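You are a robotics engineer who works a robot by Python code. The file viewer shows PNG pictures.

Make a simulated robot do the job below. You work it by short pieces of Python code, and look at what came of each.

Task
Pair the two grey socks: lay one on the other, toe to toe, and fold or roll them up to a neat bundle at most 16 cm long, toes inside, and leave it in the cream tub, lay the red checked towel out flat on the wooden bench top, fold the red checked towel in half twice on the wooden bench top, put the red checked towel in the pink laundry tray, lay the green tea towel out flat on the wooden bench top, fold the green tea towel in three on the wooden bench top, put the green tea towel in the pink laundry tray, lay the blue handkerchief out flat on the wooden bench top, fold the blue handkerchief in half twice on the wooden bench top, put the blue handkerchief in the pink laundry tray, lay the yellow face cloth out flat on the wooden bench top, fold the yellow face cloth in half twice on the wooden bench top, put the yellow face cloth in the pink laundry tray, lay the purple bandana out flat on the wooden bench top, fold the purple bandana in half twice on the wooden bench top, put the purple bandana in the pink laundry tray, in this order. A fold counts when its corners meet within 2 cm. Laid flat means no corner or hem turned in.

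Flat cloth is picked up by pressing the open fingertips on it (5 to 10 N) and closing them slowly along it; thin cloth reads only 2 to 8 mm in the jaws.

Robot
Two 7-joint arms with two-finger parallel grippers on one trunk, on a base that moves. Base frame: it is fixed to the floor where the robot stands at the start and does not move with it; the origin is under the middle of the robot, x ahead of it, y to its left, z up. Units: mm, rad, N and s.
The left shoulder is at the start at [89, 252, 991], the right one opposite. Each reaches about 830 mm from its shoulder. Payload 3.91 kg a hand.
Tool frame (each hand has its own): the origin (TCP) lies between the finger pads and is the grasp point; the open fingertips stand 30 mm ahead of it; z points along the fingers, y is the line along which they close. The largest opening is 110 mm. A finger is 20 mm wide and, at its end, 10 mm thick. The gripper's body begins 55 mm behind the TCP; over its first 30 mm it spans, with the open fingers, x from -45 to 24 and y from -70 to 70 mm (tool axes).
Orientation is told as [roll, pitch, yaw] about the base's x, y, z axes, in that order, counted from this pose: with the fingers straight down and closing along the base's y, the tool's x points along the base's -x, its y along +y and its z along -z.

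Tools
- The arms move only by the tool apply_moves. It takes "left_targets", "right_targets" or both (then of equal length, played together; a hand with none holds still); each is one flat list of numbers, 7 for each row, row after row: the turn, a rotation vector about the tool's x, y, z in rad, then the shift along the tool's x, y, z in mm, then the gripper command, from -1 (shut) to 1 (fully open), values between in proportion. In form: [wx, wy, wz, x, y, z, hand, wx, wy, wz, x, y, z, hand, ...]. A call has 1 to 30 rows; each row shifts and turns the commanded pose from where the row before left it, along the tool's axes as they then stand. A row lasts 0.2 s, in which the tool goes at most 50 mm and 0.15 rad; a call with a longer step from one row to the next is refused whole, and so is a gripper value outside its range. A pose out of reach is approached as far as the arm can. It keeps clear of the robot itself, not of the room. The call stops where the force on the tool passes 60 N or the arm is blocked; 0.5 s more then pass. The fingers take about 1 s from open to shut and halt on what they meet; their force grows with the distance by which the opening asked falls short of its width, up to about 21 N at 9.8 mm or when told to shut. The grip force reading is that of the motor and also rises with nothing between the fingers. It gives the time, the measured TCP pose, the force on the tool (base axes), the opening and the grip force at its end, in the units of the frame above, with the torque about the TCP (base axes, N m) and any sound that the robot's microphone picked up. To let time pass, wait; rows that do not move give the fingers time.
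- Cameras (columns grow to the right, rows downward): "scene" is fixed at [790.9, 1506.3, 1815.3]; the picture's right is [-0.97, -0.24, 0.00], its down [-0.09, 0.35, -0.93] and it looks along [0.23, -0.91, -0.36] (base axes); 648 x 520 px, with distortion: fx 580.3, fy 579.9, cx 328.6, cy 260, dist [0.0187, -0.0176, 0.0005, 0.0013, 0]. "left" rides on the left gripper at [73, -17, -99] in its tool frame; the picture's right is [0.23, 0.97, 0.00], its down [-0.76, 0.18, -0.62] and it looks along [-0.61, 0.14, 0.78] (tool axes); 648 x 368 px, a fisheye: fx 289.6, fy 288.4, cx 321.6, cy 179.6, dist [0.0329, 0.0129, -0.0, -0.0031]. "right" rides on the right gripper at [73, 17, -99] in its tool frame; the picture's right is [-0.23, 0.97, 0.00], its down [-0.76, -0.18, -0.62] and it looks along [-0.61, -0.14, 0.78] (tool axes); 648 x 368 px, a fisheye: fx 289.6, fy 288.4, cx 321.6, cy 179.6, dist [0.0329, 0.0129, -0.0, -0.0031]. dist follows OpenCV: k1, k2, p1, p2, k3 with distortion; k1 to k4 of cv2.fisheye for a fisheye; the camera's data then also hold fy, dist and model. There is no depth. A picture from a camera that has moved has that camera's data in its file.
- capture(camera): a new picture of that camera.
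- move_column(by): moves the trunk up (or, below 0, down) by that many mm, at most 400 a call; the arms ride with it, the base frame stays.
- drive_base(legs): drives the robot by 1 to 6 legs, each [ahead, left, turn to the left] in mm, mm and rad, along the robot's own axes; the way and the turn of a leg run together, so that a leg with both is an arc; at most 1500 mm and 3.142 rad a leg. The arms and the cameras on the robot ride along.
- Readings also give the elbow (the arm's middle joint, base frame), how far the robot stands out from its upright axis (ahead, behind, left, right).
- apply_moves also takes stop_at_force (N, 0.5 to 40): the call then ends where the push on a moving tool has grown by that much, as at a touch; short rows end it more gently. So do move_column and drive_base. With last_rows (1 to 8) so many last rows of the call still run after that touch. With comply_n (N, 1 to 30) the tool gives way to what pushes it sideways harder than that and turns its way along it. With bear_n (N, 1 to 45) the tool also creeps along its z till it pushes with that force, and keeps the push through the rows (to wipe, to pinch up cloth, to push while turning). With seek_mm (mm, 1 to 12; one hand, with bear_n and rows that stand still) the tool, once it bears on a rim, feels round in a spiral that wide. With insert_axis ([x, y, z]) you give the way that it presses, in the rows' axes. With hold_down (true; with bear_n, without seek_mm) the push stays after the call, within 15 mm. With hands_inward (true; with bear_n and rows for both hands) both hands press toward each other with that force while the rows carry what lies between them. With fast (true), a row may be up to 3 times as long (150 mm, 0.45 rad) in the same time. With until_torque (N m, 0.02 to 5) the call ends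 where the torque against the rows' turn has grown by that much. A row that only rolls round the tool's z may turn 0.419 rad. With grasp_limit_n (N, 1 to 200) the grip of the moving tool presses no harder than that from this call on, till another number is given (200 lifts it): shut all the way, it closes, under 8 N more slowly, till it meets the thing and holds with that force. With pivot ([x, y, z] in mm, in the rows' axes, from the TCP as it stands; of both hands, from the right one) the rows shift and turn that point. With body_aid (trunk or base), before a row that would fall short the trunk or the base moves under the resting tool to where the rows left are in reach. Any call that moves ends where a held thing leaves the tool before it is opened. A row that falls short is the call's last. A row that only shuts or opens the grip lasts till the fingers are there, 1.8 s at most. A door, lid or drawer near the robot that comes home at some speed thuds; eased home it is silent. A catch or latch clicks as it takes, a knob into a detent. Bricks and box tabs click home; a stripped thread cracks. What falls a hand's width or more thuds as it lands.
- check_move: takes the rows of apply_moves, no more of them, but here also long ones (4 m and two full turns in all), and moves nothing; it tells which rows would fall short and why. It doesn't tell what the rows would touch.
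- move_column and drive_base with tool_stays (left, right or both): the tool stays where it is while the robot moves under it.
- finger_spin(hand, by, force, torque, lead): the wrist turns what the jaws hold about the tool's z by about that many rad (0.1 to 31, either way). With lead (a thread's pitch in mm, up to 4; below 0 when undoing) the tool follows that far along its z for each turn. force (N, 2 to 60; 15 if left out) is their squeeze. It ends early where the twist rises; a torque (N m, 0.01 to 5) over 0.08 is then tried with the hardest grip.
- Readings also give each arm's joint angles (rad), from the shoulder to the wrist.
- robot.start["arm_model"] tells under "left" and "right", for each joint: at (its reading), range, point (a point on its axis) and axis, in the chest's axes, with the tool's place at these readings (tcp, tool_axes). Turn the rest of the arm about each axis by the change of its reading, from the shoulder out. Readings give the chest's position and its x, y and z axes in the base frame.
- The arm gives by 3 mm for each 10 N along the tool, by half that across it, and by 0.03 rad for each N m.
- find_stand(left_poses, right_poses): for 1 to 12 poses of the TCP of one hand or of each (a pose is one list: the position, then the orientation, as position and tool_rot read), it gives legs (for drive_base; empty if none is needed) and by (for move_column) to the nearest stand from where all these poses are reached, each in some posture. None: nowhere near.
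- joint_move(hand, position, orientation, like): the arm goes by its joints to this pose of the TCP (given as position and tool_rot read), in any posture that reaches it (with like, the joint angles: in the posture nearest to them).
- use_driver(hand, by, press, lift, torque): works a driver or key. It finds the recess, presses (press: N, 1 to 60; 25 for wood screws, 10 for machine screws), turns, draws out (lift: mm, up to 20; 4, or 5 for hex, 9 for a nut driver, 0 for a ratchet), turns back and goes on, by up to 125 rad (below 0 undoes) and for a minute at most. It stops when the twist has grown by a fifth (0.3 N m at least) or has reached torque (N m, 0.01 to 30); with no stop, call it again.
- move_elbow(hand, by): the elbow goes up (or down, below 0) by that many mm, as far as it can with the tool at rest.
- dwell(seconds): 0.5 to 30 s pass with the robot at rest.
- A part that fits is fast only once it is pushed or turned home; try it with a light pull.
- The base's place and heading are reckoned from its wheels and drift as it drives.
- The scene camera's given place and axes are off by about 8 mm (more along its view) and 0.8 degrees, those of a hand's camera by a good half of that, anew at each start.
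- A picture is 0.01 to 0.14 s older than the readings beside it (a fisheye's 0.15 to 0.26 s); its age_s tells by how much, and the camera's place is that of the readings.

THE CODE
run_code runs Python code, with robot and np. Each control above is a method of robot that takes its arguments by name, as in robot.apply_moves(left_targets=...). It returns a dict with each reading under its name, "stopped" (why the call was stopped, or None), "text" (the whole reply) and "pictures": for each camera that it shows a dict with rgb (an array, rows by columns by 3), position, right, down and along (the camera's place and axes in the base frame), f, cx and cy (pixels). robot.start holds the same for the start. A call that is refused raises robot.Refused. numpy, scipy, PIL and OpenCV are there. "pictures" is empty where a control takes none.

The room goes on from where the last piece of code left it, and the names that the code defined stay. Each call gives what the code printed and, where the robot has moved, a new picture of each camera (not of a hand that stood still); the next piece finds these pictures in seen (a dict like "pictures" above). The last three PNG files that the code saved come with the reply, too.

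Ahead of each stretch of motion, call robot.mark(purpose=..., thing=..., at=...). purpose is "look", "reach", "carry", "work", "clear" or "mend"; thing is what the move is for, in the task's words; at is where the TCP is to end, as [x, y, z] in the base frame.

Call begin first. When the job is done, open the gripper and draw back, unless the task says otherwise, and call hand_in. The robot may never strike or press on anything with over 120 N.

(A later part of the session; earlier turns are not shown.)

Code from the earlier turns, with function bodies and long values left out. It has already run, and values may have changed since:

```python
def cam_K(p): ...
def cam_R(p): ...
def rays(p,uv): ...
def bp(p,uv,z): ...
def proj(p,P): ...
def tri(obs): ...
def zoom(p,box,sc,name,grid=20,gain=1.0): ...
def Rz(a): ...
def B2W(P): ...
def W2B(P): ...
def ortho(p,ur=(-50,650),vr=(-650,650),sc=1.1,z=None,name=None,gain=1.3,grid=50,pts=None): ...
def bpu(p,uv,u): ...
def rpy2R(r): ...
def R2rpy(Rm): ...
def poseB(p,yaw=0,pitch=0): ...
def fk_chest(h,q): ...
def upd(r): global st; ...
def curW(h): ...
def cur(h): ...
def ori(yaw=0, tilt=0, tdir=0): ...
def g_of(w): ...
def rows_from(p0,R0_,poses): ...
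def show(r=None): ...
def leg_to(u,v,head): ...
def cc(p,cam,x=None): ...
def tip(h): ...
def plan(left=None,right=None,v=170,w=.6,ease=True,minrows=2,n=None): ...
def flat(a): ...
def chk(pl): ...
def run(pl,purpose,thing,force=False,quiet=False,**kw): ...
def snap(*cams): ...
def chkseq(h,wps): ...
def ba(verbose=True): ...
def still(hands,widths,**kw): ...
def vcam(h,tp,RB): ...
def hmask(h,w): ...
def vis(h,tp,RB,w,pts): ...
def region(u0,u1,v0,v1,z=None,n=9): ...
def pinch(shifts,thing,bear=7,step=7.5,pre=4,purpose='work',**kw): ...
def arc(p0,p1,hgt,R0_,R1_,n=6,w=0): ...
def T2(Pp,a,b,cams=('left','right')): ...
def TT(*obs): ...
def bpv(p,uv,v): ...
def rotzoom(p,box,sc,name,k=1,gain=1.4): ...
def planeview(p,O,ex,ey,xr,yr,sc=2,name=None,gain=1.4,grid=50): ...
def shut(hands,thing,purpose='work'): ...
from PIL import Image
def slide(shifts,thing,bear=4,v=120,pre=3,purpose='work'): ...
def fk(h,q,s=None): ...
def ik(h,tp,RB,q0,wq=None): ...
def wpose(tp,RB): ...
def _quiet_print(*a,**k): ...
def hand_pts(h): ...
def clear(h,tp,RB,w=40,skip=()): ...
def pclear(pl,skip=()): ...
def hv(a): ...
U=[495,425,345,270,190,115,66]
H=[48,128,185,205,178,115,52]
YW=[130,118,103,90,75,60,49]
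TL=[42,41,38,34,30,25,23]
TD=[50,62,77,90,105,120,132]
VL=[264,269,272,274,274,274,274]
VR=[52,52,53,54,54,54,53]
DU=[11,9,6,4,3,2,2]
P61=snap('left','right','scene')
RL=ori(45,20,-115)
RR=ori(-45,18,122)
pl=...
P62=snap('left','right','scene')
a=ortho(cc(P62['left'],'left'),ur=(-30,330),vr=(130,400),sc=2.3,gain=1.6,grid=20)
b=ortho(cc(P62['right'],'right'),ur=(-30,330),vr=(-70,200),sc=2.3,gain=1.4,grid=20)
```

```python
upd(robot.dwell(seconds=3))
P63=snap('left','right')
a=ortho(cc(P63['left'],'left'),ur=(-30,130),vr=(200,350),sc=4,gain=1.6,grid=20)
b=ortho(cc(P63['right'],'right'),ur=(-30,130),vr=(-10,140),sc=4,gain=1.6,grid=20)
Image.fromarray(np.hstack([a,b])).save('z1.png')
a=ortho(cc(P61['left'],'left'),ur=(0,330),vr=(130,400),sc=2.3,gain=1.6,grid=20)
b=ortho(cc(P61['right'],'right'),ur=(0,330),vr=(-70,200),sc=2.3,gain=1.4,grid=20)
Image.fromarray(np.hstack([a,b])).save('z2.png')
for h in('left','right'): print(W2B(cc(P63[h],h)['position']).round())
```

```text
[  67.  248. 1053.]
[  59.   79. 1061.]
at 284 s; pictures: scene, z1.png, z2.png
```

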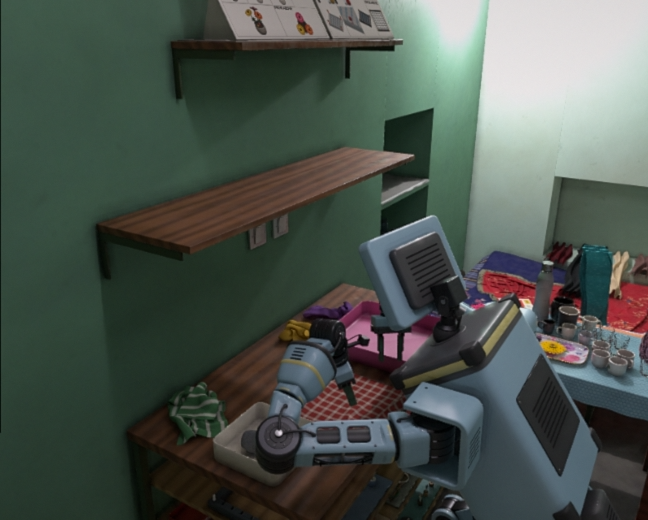

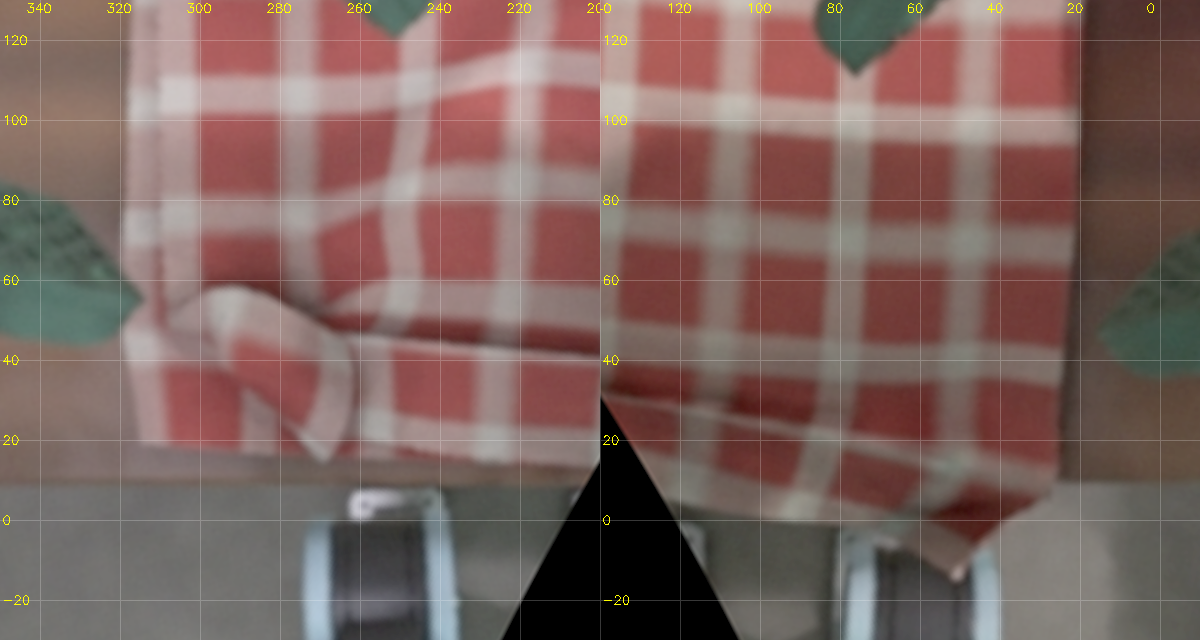

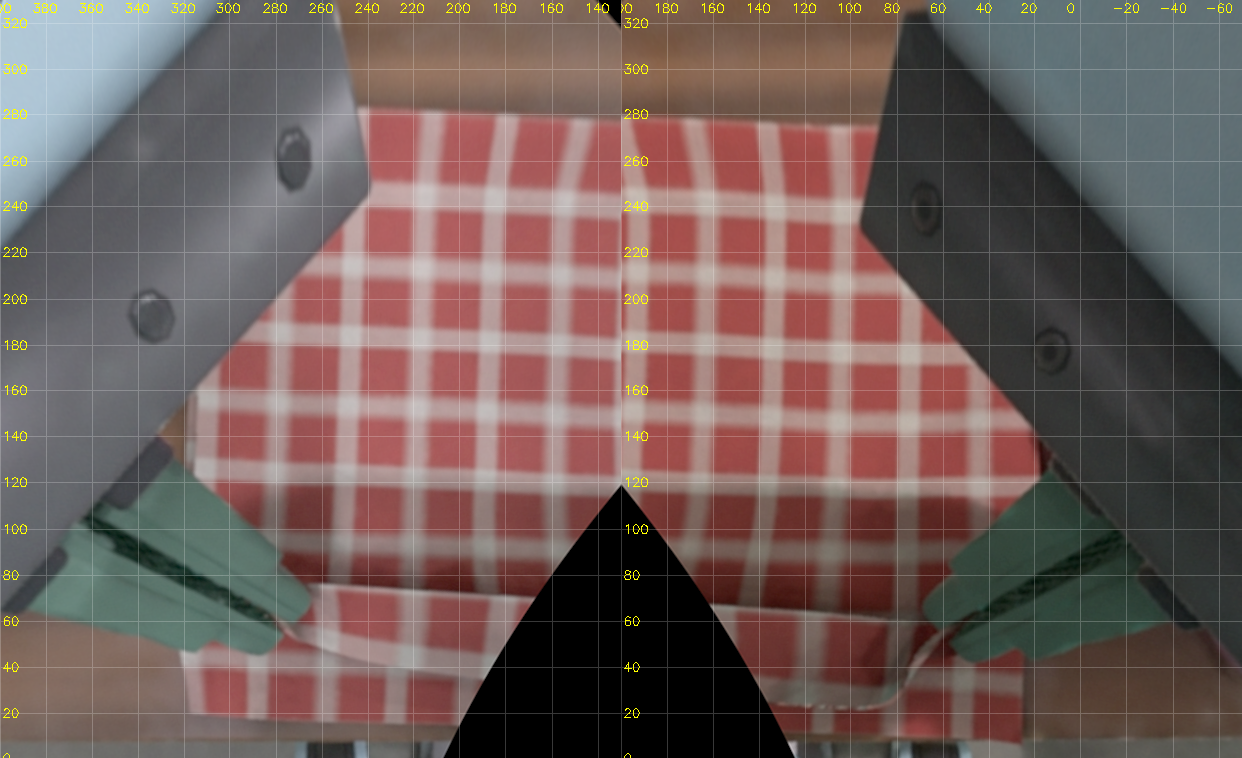

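```python
pl=plan(left=[((42,272,852),RL,54)],right=[((24,52,852),RR,54)],v=100)
pclear(pl);run(pl,'mend','red checked towel')
P64=snap('left','right')
zoom(P64['left'],(240,20,440,220),5,'z1.png',gain=1.6)
zoom(P64['right'],(190,20,390,220),5,'z2.png',gain=1.8)
a=ortho(cc(P64['left'],'left'),ur=(-30,130),vr=(200,350),sc=4,gain=1.6,grid=20)
b=ortho(cc(P64['right'],'right'),ur=(-30,130),vr=(-10,140),sc=4,gain=1.6,grid=20)
Image.fromarray(np.hstack([a,b])).save('z3.png')
```

```text
left {'ftip': 43.5} reach 278 336
right {'tray': 57, 'ftip': 45.4} reach 276 336
rows 6
t 286.0 stopped: None
left: tcp[ 46.1 281.9 882.5] tip[ 41.6 272.8 854.3] z[-0.15 -0.3  -0.94] y[-0.71  0.69 -0.11] w=53.2 gf=0.1 F=[0.4, 0.6, 0.5] q=[ 2.05  0.85 -1.14  2.44 -1.24  1.54 -0.76] el=[ 50. 633. 967.]
right: tcp[ 28.5  42.7 880.9] tip[ 23.6  50.5 852.3] z[-0.16  0.26 -0.95] y[0.71 0.7  0.07] w=53.3 gf=0.0 F=[0.2, -0.5, 0.3] q=[ 2.    0.7  -1.09  2.45 -1.28  1.62 -0.58] el=[  84. -295.  955.]
at 286 s; pictures: scene, right, left, z1.png, z2.png, z3.png
```

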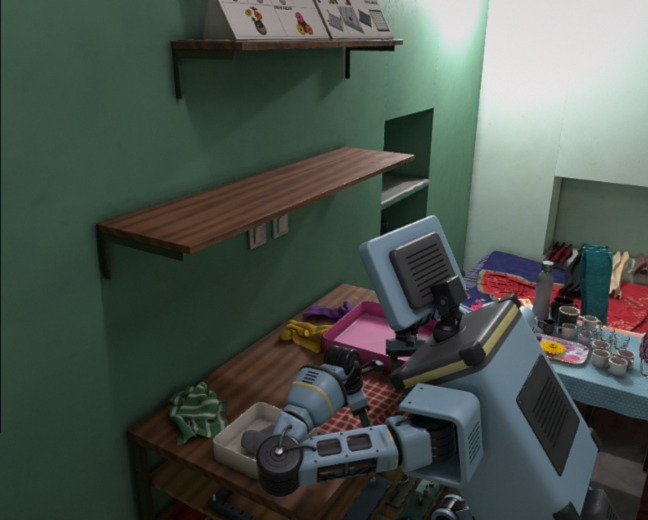

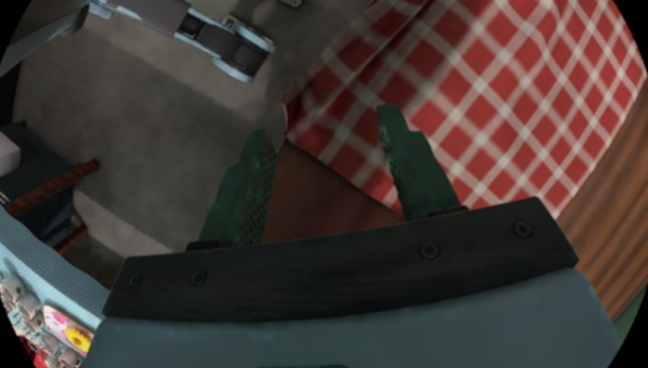

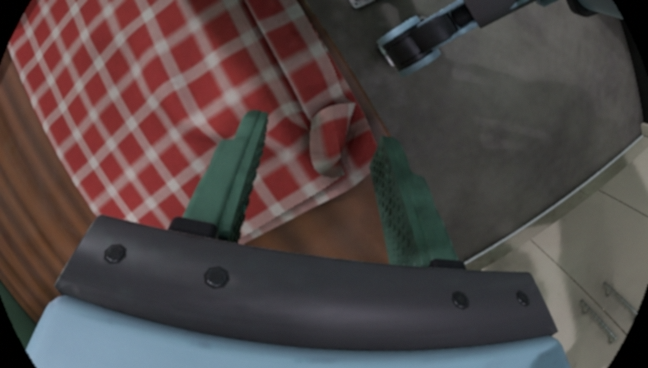

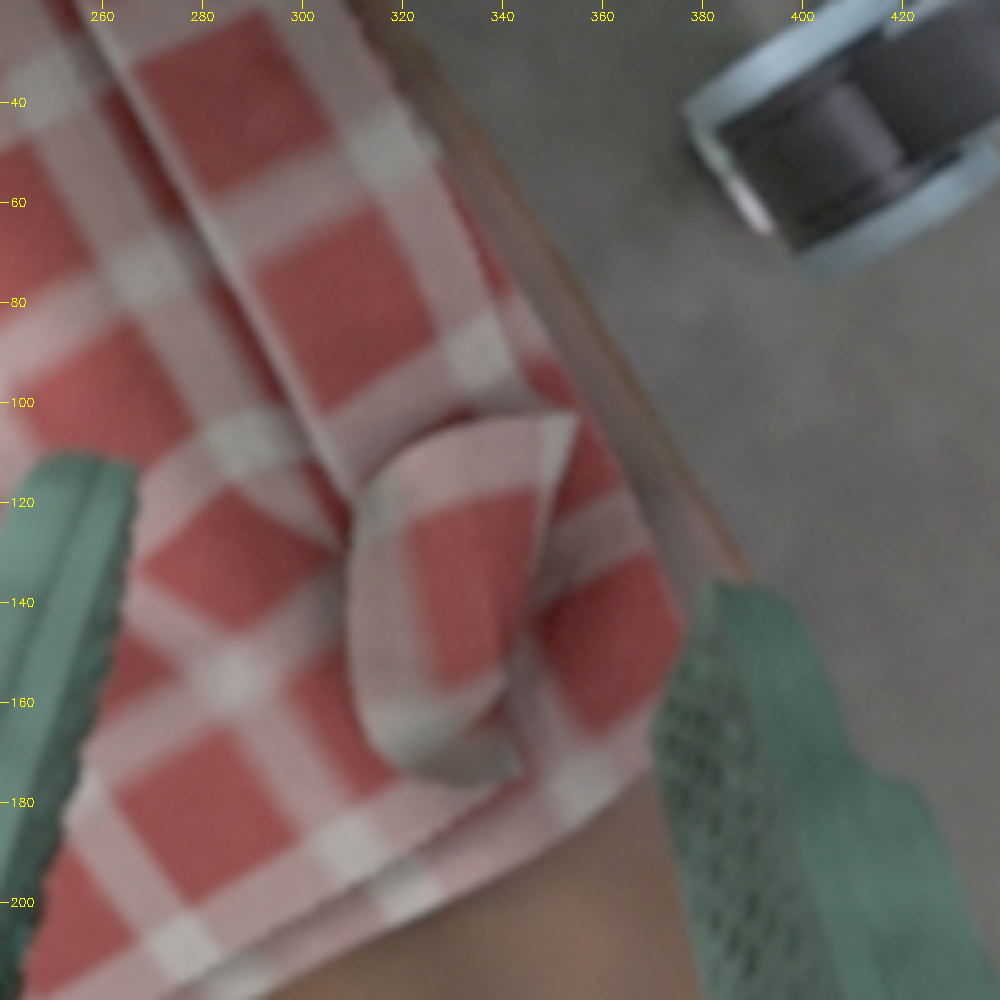

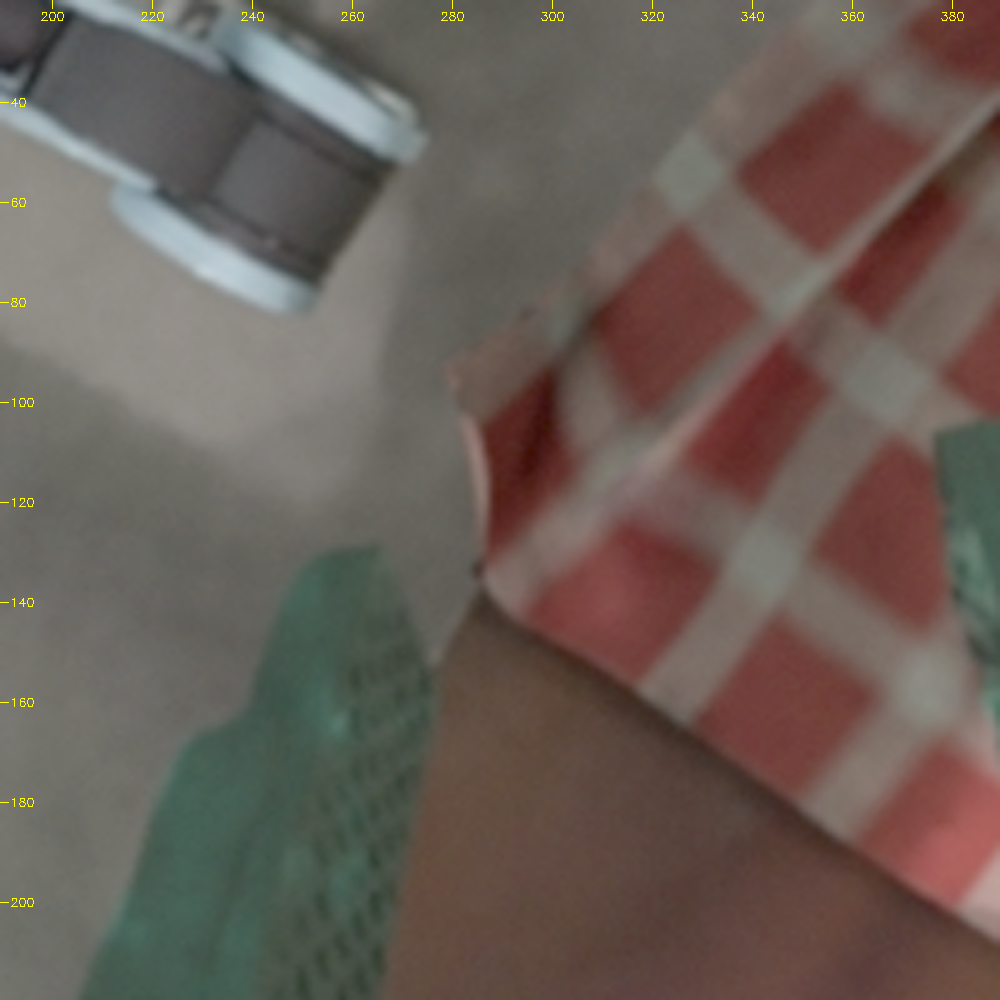

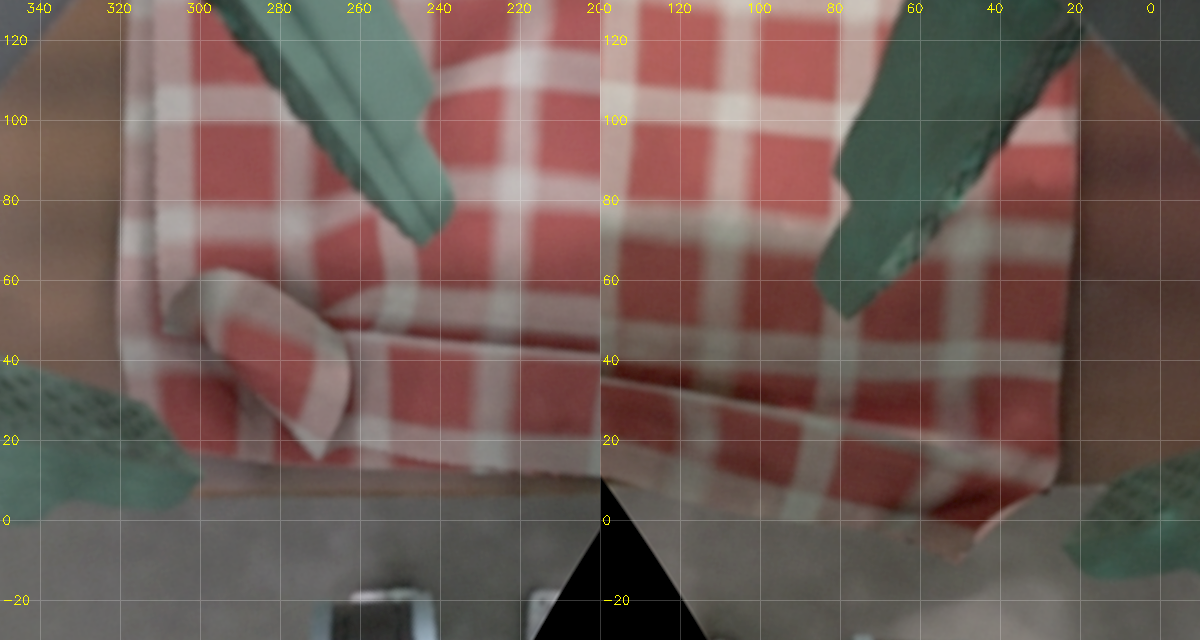

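```python
for n,a,b in(('Ltip',(387,67.5),(355,102.5)),('Lx1',(358,82),(315,120)),('Lx2',(362,117),(321,166)),('Lridge',(334.5,44),(286,74)),('Lhemx',(370,60),(335,90)),('Lmain',(333,73),(289,108)),('Lbot',(385,128),(356,177)),('Lside',(375,125),(343,173))):
    print(n,TT((P62['left'],'left',a),(P64['left'],'left',b)))
for n,a,b in(('Rtip',(234.5,60.5),(279,93)),('Rx1',(263,75),(316,114)),('Rridge',(288,46),(349,77)),('Rhem',(274,30),(327,55)),('Rside',(243,94),(287,136)),('Rmain',(285.5,90),(343,132))):
    print(n,TT((P62['right'],'right',a),(P64['right'],'right',b)))
```

```text
Ltip (array([ 15., 270., 798.]), [0.9, 0.9])
Lx1 (array([ 44., 267., 800.]), [0.1, 0.1])
Lx2 (array([ 57., 295., 805.]), [0.4, 0.4])
Lridge (array([ 44., 229., 797.]), [0.8, 0.8])
Lhemx (array([ 22., 257., 781.]), [0.3, 0.3])
Lmain (array([ 57., 250., 780.]), [0.6, 0.6])
Lbot (array([ 43., 319., 788.]), [1.2, 1.2])
Lside (array([ 49., 312., 786.]), [1.0, 1.0])
Rtip (array([ -9.,  53., 818.]), [0.3, 0.3])
Rx1 (array([ 18.,  53., 813.]), [0.1, 0.1])
Rridge (array([ 23.,  85., 809.]), [0.4, 0.4])
Rhem (array([  3.,  90., 799.]), [1.0, 1.0])
Rside (array([  9.,  29., 806.]), [0.0, 0.0])
Rmain (array([ 40.,  51., 804.]), [0.1, 0.1])
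at 286 s; pictures: none, as the robot has not moved
```

```python
RL=ori(45,20,-135);RR=ori(-45,20,135)
pl=plan(left=[((33,269,828),RL,56),((33,269,809.5),RL,56)],right=[((11,55,828),RR,58),((11,55,809.5),RR,58)],v=80)
pclear(pl);run(pl,'mend','red checked towel')
robot.mark(purpose='mend',thing='red checked towel',at=flat(curW('left')[0]))
still(['left','right'],[42,28,14,6,0])
P65=snap('left','right')
```

```text
left {'ftip': 5.1, 'tub': 53} reach 280 289
right {'tray': 21, 'ftip': 5.1} reach 274 277
rows 5
t 288.0 stopped: None
left: tcp[ 40.8 276.1 834.4] tip[ 33.5 268.9 806.2] z[-0.24 -0.24 -0.94] y[-0.71  0.71  0.  ] w=56.6 gf=0.0 F=[1.3, 0.4, 0.1] q=[ 1.96  0.8  -1.23  2.4  -1.32  1.55 -0.76] el=[ 57. 622. 944.]
right: tcp[ 19.1  49.6 835.6] tip[ 11.6  56.9 807.5] z[-0.25  0.24 -0.94] y[ 0.7   0.71 -0.  ] w=58.2 gf=0.2 F=[0.8, 0.2, 0.2] q=[ 1.89  0.68 -1.17  2.44 -1.36  1.6  -0.61] el=[  79. -291.  923.]
t 295.3 stopped: None
left: tcp[ 41.1 276.  834.9] tip[ 33.8 268.6 806.7] z[-0.24 -0.24 -0.94] y[-0.71  0.71  0.  ] w=2.9 gf=21.4 F=[-0.1, -0.4, -0.1] q=[ 1.96  0.8  -1.23  2.4  -1.32  1.55 -0.76] el=[ 57. 622. 944.]
right: tcp[ 19.1  49.6 835.9] tip[ 11.6  56.9 807.8] z[-0.25  0.24 -0.94] y[ 0.7   0.71 -0.  ] w=1.4 gf=20.7 F=[-0.9, -0.2, 0.4] q=[ 1.89  0.68 -1.17  2.44 -1.36  1.6  -0.61] el=[  79. -291.  923.]
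at 295 s; pictures: scene, right, left
```

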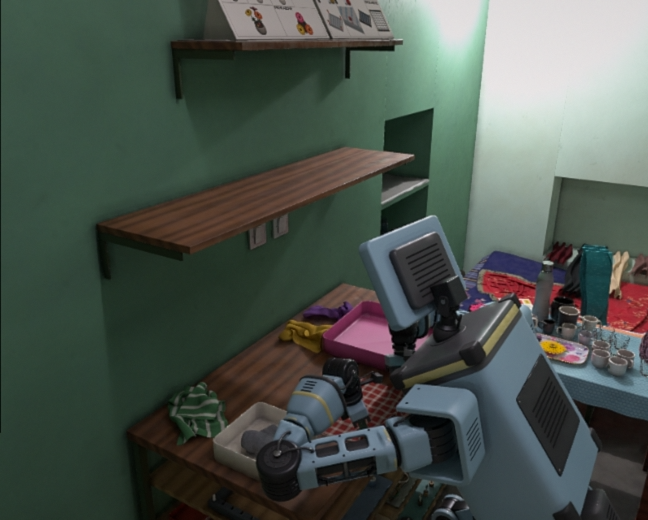

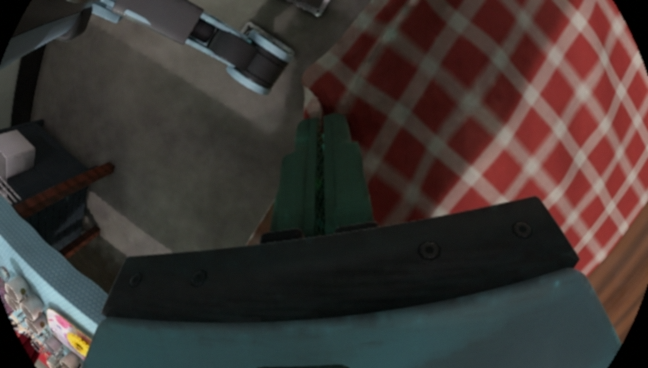

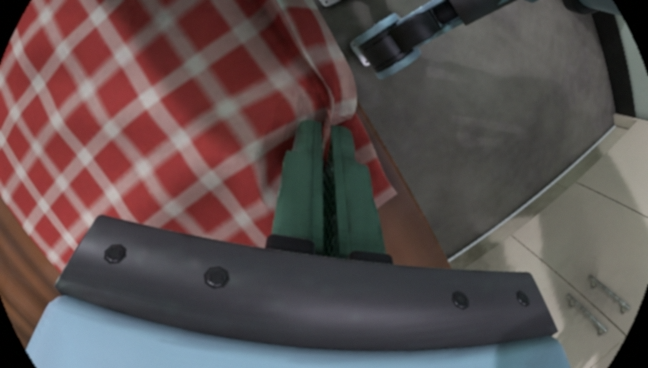

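```python
pl=plan(left=[((85,269,868),ori(52,22,-127))],right=[((65,58,868),ori(-52,22,127))],v=110)
run(pl,'mend','red checked towel')
P66=snap('left','right')
```

```text
rows 6
t 296.9 stopped: None
left: tcp[ 92.7 278.4 896.2] tip[ 86.1 269.6 868.3] z[-0.22 -0.29 -0.93] y[-0.79  0.62 -0.01] w=2.9 gf=21.2 F=[0.3, -0.9, 0.2] q=[ 2.08  0.78 -1.15  2.21 -1.18  1.61 -0.76] el=[ 65. 617. 975.]
right: tcp[ 70.9  47.8 896.3] tip[ 64.2  56.8 868.5] z[-0.22  0.3  -0.93] y[0.79 0.61 0.01] w=1.4 gf=20.4 F=[-1.1, 1.0, 1.1] q=[ 1.99  0.68 -1.06  2.27 -1.23  1.65 -0.6 ] el=[  83. -292.  952.]
at 297 s; pictures: scene, right, left
```

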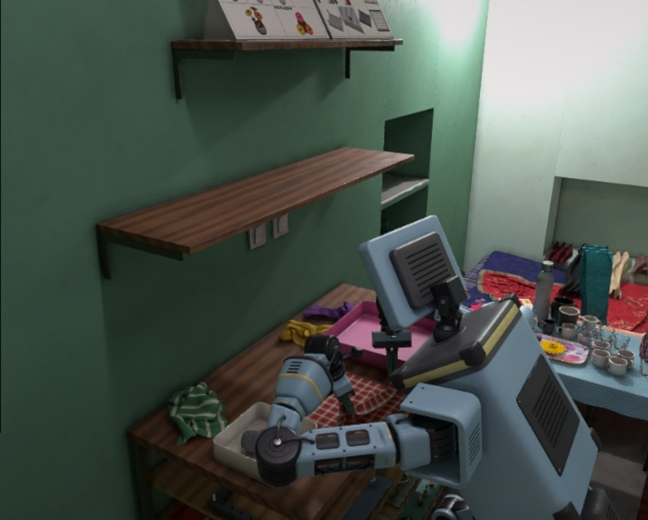

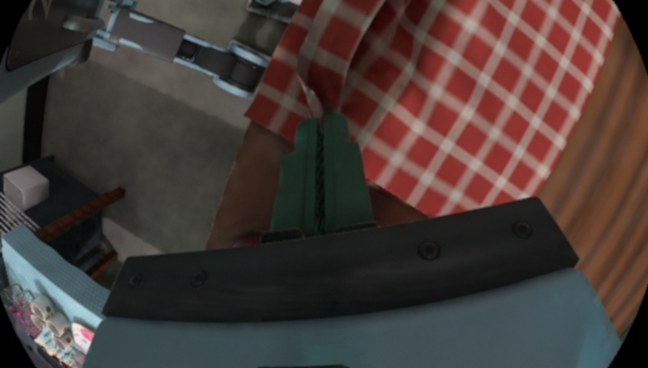

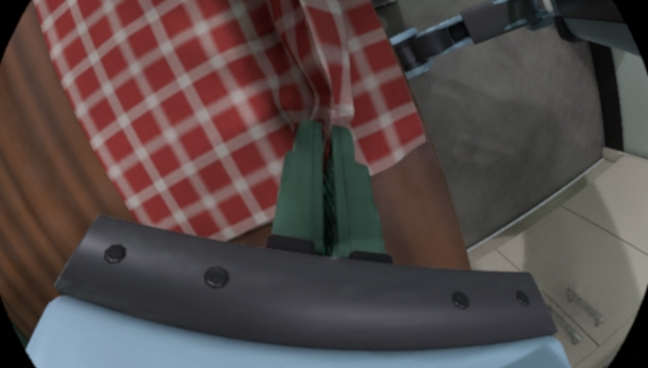

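```python
pl=plan(left=[((180,269,955),ori(70,26,-110)),((275,269,1022),ori(88,30,-92)),((305,269,1018),ori(90,30,-90)),((255,270,985),ori(82,28,-98)),((180,271,907),ori(66,24,-114)),((128,272,855),ori(55,22,-125))],
        right=[((160,58,960),ori(-70,26,110)),((258,58,1036),ori(-88,30,92)),((290,58,1034),ori(-90,30,90)),((238,59,992),ori(-82,28,98)),((157,60,909),ori(-66,24,114)),((104,61,855),ori(-55,22,125))],v=150)
pclear(pl);run(pl,'mend','red checked towel')
P67=snap('left','right','scene')
a=ortho(cc(P67['left'],'left'),ur=(-20,330),vr=(130,400),sc=2.3,gain=1.6,grid=20)
b=ortho(cc(P67['right'],'right'),ur=(-20,330),vr=(-70,200),sc=2.3,gain=1.4,grid=20)
Image.fromarray(np.hstack([a,b])).save('z1.png')
```

```text
left {'ftip': 50.3, 'tub': 48} reach 346 537
right {'tray': 58, 'ftip': 50.3} reach 331 532
rows 20
t 301.6 stopped: None
left: tcp[134.  281.4 884.6] tip[127.6 271.8 856.9] z[-0.21 -0.32 -0.92] y[-0.82  0.57 -0.01] w=2.8 gf=20.8 F=[0.7, -0.3, -0.5] q=[ 2.05  0.77 -1.17  2.08 -1.23  1.61 -0.84] el=[ 66. 617. 967.]
right: tcp[111.3  52.7 883.4] tip[104.9  61.9 855.6] z[-0.21  0.3  -0.93] y[0.82 0.58 0.  ] w=1.4 gf=20.0 F=[0.2, 1.4, 0.2] q=[ 1.99  0.66 -1.11  2.14 -1.28  1.64 -0.68] el=[  90. -285.  948.]
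at 302 s; pictures: scene, right, left, z1.png
```

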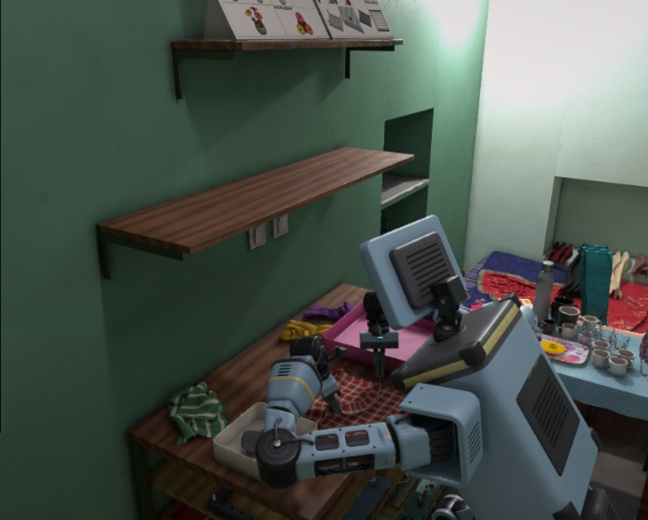

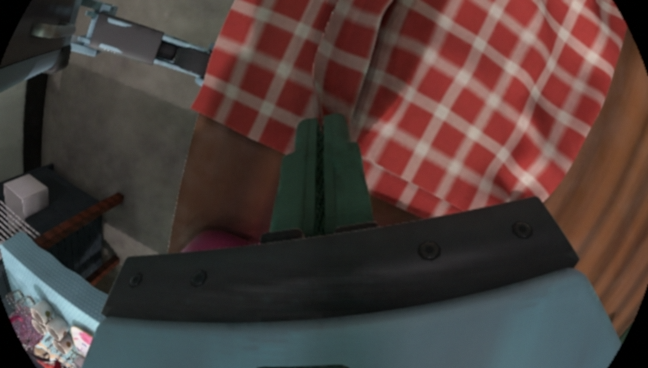

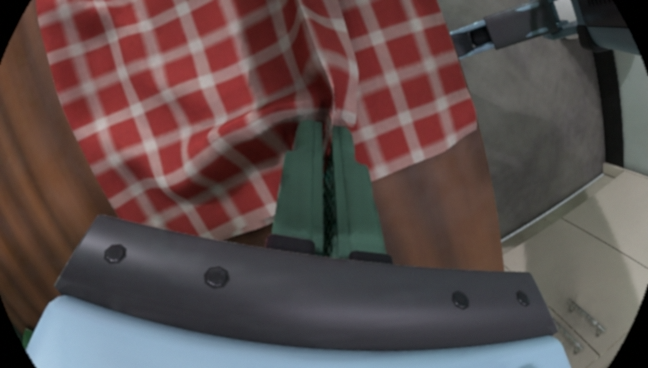

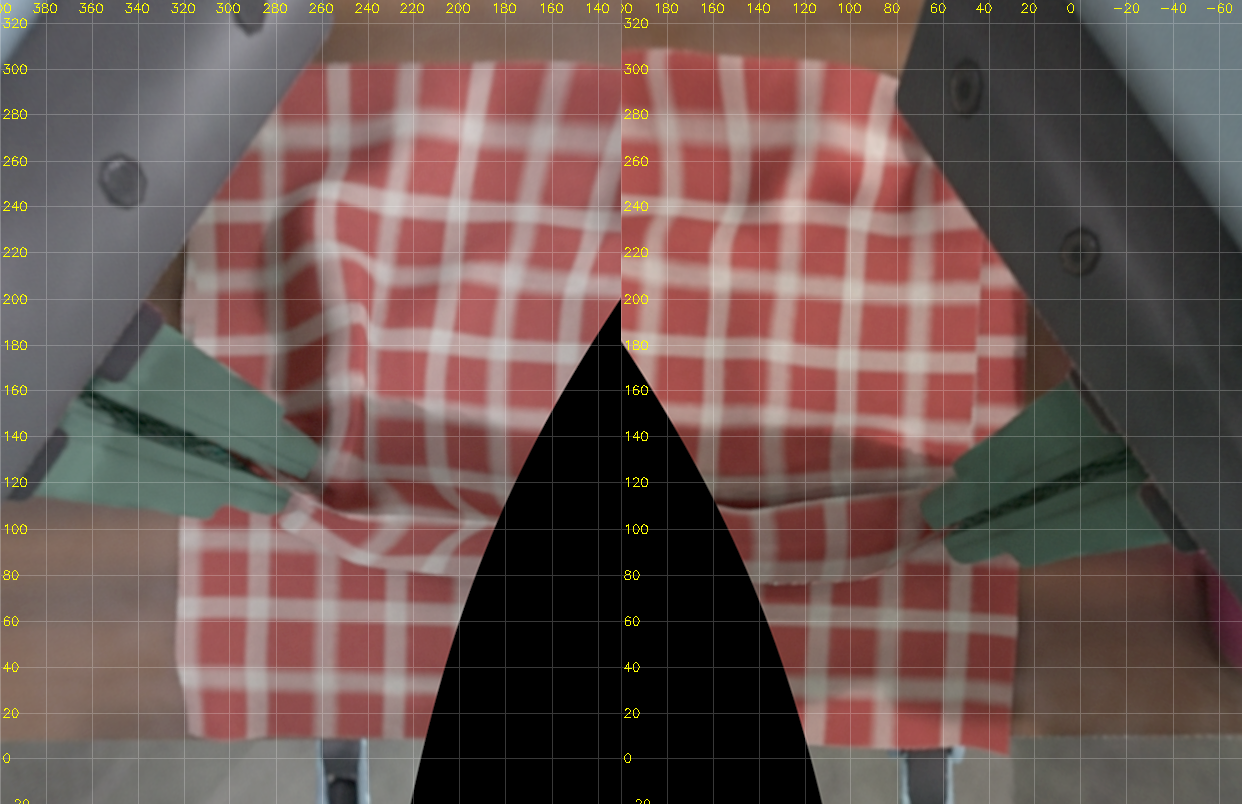

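```python
RL=ori(45,21,-138);RR=ori(-45,21,138)
pl=plan(left=[((88,273,829),ori(49,22,-132)),((61,274,813),RL)],right=[((66,60,829),ori(-49,22,132)),((39,59,813),RR)],v=80)
pclear(pl);run(pl,'mend','red checked towel')
P68=snap('left','right')
a=ortho(cc(P68['left'],'left'),ur=(-20,330),vr=(130,400),sc=2.3,gain=1.6,grid=20,z=805)
b=ortho(cc(P68['right'],'right'),ur=(-20,330),vr=(-70,200),sc=2.3,gain=1.4,grid=20,z=805)
Image.fromarray(np.hstack([a,b])).save('z1.png')
```

```text
left {'ftip': 8.2, 'tub': 25} reach 318 371
right {'tray': 19, 'ftip': 8.2} reach 307 358
rows 7
t 303.6 stopped: None
left: tcp[ 68.3 282.8 839.5] tip[ 60.1 275.7 811.6] z[-0.28 -0.24 -0.93] y[-0.7   0.71  0.03] w=2.8 gf=20.4 F=[0.5, 0.2, 0.0] q=[ 1.98  0.8  -1.24  2.29 -1.27  1.58 -0.86] el=[ 56. 620. 945.]
right: tcp[ 46.8  51.8 839.6] tip[ 38.7  59.1 811.6] z[-0.27  0.24 -0.93] y[ 0.7   0.71 -0.02] w=1.4 gf=20.3 F=[-0.3, 0.6, 0.0] q=[ 1.9   0.67 -1.16  2.34 -1.33  1.62 -0.69] el=[  83. -287.  922.]
at 304 s; pictures: scene, right, left, z1.png
```

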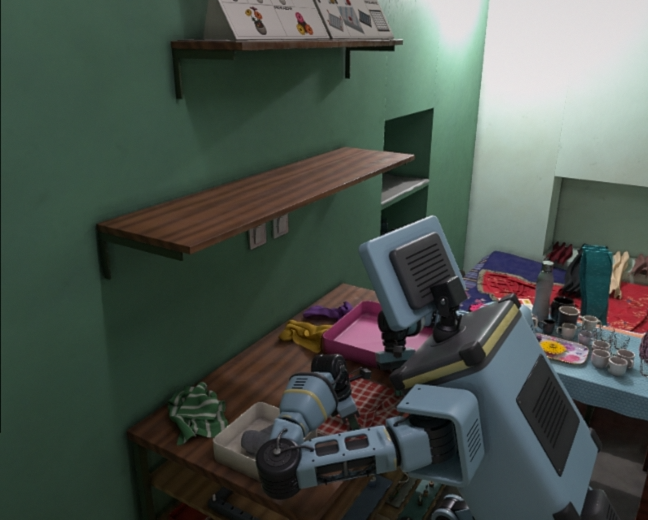

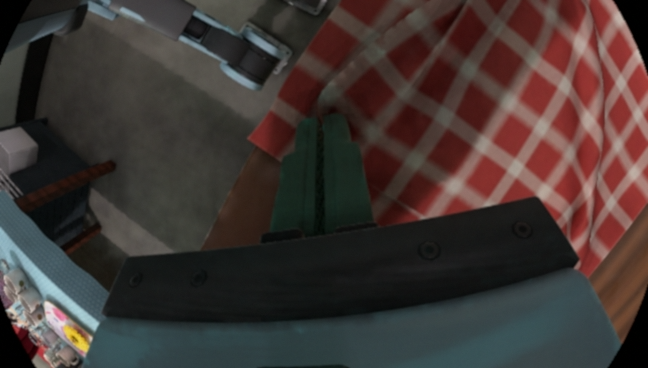

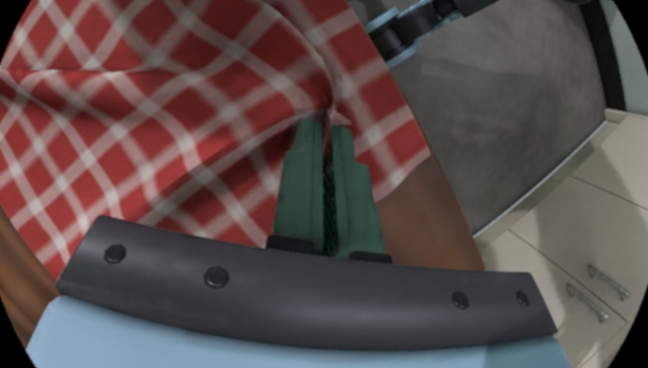

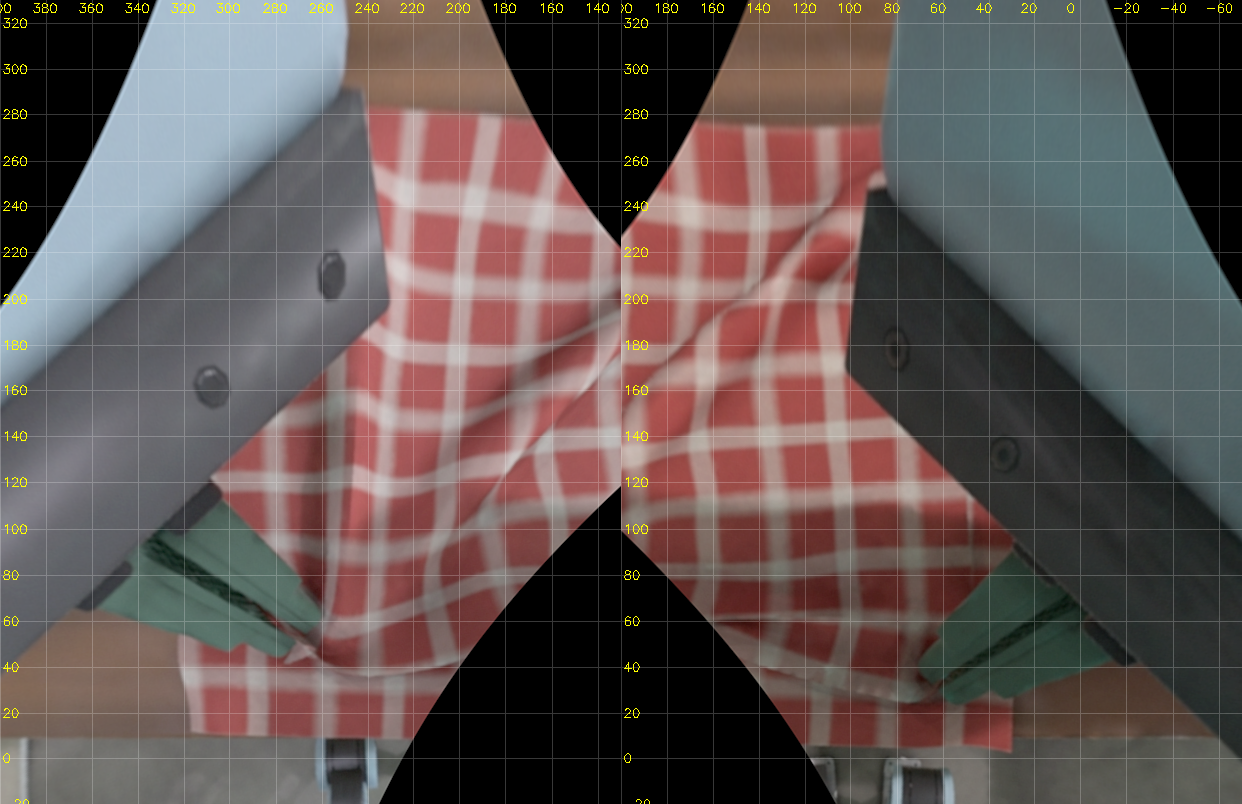

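```python
RR=ori(-45,18,150)
pl=plan(left=[((51,279,812),RL)],right=[((20,43,812),RR)],v=50)
pclear(pl);run(pl,'mend','red checked towel')
P69=snap('left','right')
a=ortho(cc(P69['left'],'left'),ur=(-20,330),vr=(130,400),sc=2.3,gain=1.6,grid=20,z=805)
b=ortho(cc(P69['right'],'right'),ur=(-20,330),vr=(-70,200),sc=2.3,gain=1.4,grid=20,z=805)
Image.fromarray(np.hstack([a,b])).save('z1.png')
```

```text
left {'ftip': 6.7, 'tub': 30} reach 307 317
right {'tray': 18, 'ftip': 6.9} reach 291 305
rows 4
t 304.8 stopped: None
left: tcp[ 58.9 284.6 842.4] tip[ 50.9 277.5 814.4] z[-0.27 -0.24 -0.93] y[-0.7   0.71  0.02] w=2.8 gf=21.0 F=[0.3, -0.5, -0.2] q=[ 1.98  0.82 -1.23  2.33 -1.27  1.58 -0.84] el=[ 56. 623. 948.]
right: tcp[ 27.7  38.2 842.6] tip[ 19.8  42.9 814. ] z[-0.26  0.16 -0.95] y[ 0.7   0.71 -0.08] w=1.4 gf=20.4 F=[0.5, -0.3, -0.6] q=[ 1.96  0.67 -1.2   2.4  -1.3   1.66 -0.61] el=[  88. -284.  933.]
at 305 s; pictures: scene, right, left, z1.png
```

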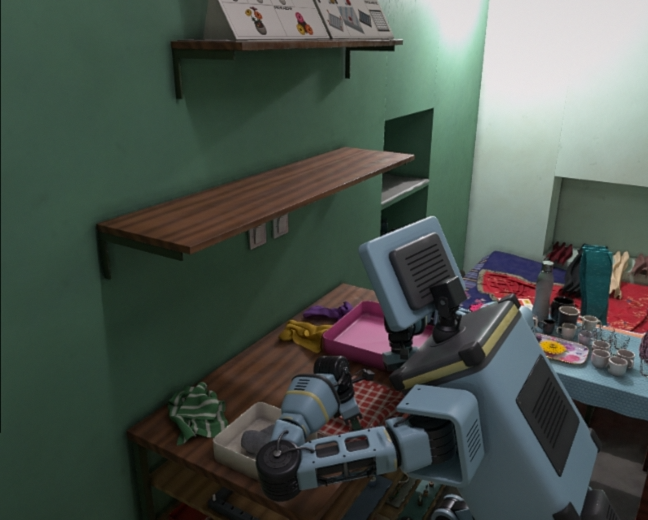

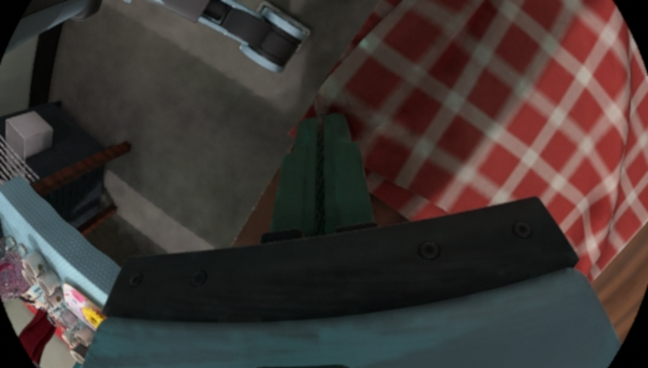

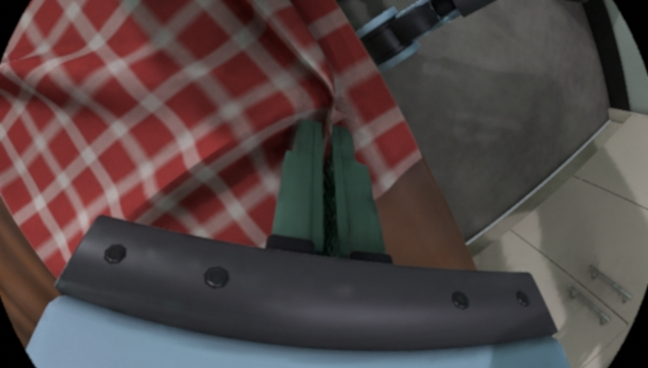

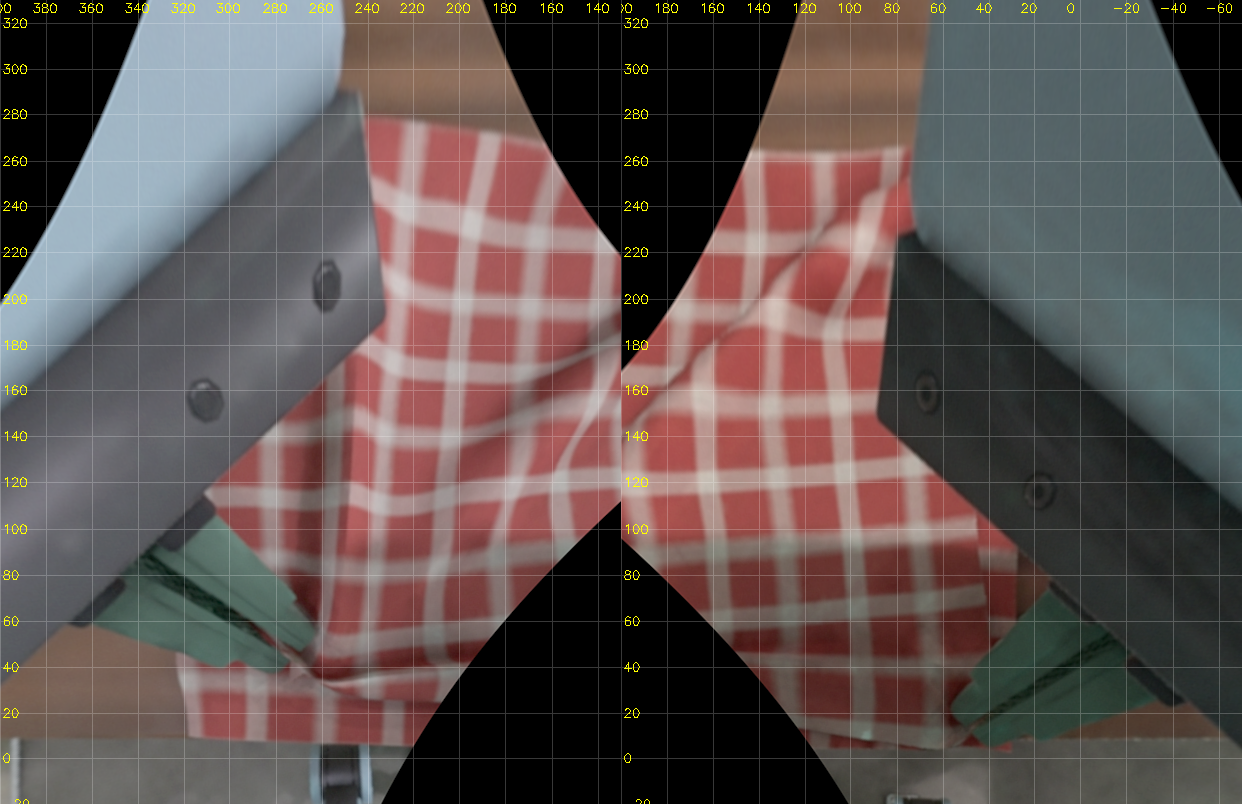

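```python
RL=ori(45,21,-138);RR=ori(-45,18,150)
pl=plan(left=[((160,281,908),ori(65,25,-115)),((255,281,995),ori(86,29,-94)),((288,281,1008),ori(90,30,-90)),((243,281,987),ori(84,28,-96)),((160,281,906),ori(66,24,-114)),((98,281,844),ori(52,22,-130)),((73,280,812),RL)],
        right=[((128,42,920),ori(-65,24,120)),((238,42,1030),ori(-86,29,94)),((278,42,1051),ori(-90,30,90)),((234,42,1028),ori(-84,28,96)),((130,42,926),ori(-66,24,118)),((52,42,848),ori(-52,20,140)),((21,42,812),RR)],v=160)
pclear(pl);run(pl,'mend','red checked towel')
P70=snap('left','right')
a=ortho(cc(P70['left'],'left'),ur=(-20,330),vr=(130,400),sc=2.3,gain=1.6,grid=20,z=805)
b=ortho(cc(P70['right'],'right'),ur=(-20,330),vr=(-70,200),sc=2.3,gain=1.4,grid=20,z=805)
Image.fromarray(np.hstack([a,b])).save('z1.png')
```

```text
left {'ftip': 7.2, 'tub': 19} reach 313 520
right {'tray': 25, 'ftip': 7.2} reach 292 531
rows 24
t 310.1 stopped: None
left: tcp[ 81.1 287.6 838.7] tip[ 73.3 280.4 810.6] z[-0.26 -0.24 -0.94] y[-0.7   0.71  0.01] w=2.8 gf=20.8 F=[-0.3, -1.2, 0.3] q=[ 1.96  0.81 -1.22  2.26 -1.29  1.6  -0.9 ] el=[ 56. 625. 945.]
right: tcp[ 28.4  36.4 839.9] tip[ 20.3  41.1 811.4] z[-0.27  0.15 -0.95] y[ 0.69  0.71 -0.08] w=1.4 gf=20.5 F=[1.0, 1.4, 0.7] q=[ 1.94  0.67 -1.19  2.4  -1.3   1.67 -0.62] el=[  83. -289.  932.]
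at 310 s; pictures: scene, left, z1.png
```

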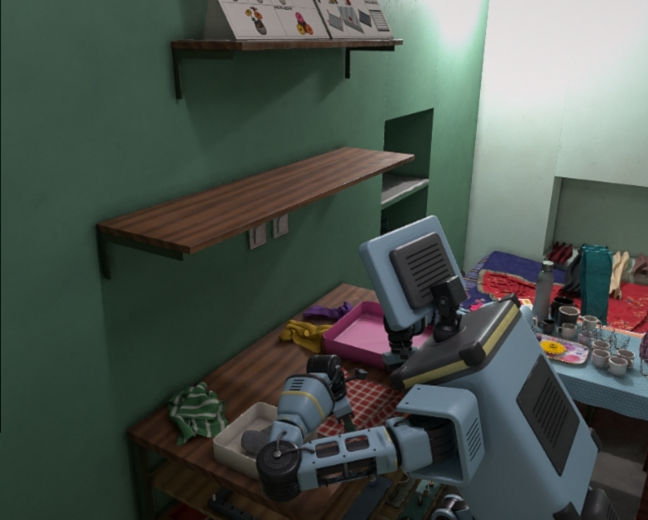

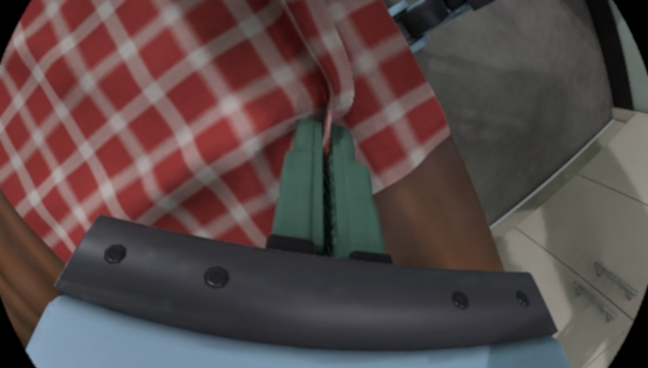

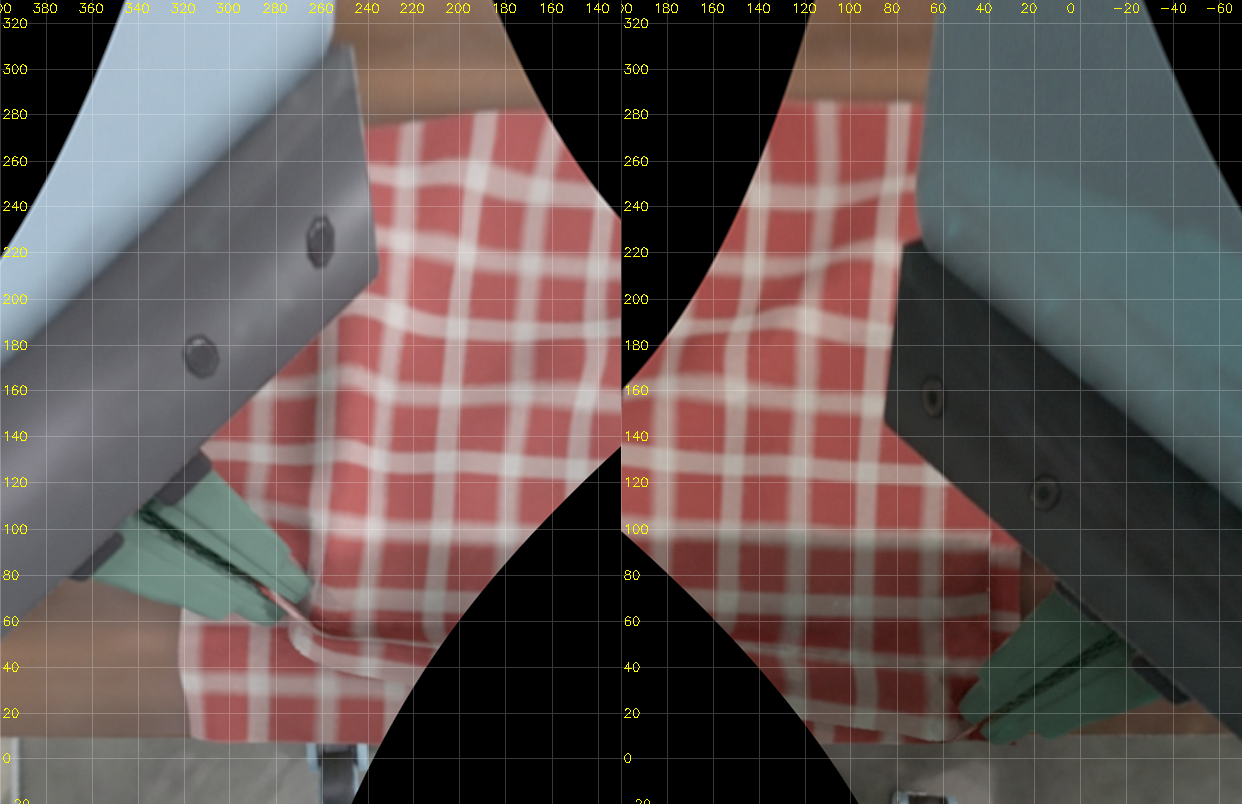

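```python
def zfor(h,RB,w,gap): return 801+gap-(clear(h,(200,150,801),RB,w)['ftip'])
RL2=ori(48,29,-152);RR2=ori(-45,22,152)
zl=zfor('left',RL,40,5.5);zl2=zfor('left',RL2,40,5);zr=zfor('right',RR,36,5.5);zr2=zfor('right',RR2,36,5.5);print(zl,zl2,zr,zr2)
pl=plan(left=[((59,294,zl),RL,40),((28,310,(zl+zl2)/2),ori(47,25,-145),40),((-4,326,zl2),RL2,40),((5,318,860),RL2,40),((70,290,925),ori(45,20,-140),42)],
        right=[((8,29,zr+1),RR,36),((2,25,zr2+1),RR2,36),((-5,22,zr2+2),RR2,36),((5,30,860),RR2,38),((65,55,925),ori(-45,18,140),42)],v=75)
pclear(pl);run(pl,'work','red checked towel')
P71=snap('left','right')
def two(P,ur=(-20,330),vl=(130,400),vr=(-70,200),sc=2.3,z=805,name='z1.png',grid=20,pl=None,pr=None):
    a=ortho(cc(P['left'],'left'),ur=ur,vr=vl,sc=sc,gain=1.6,grid=grid,z=z,pts=pl)
    b=ortho(cc(P['right'],'right'),ur=ur,vr=vr,sc=sc,gain=1.4,grid=grid,z=z,pts=pr)
    Image.fromarray(np.hstack([a,b])).save(name)
two(P71)
```

```text
810.6 815.5 811.7 813.1
left {'bench': 58, 'ftip': 4.8, 'tub': 17} reach 279 352
right {'tray': 22, 'ftip': 6.5} reach 272 356
rows 18
t 314.7 stopped: None
left: tcp[ 78.5 296.3 953.7] tip[ 70.5 289.7 925.6] z[-0.27 -0.22 -0.94] y[-0.7   0.71  0.03] w=41.8 gf=0.1 F=[-0.4, 0.4, -0.7] q=[ 2.2   0.77 -1.09  2.17 -0.98  1.76 -0.82] el=[  65.  617. 1007.]
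right: tcp[ 73.   49.1 953.9] tip[ 65.8  55.1 925.4] z[-0.24  0.2  -0.95] y[ 0.7   0.71 -0.03] w=42.0 gf=0.0 F=[0.7, 0.3, 0.1] q=[ 2.17  0.58 -1.04  2.15 -1.06  1.78 -0.65] el=[ 107. -264.  999.]
at 315 s; pictures: scene, right, left, z1.png
```

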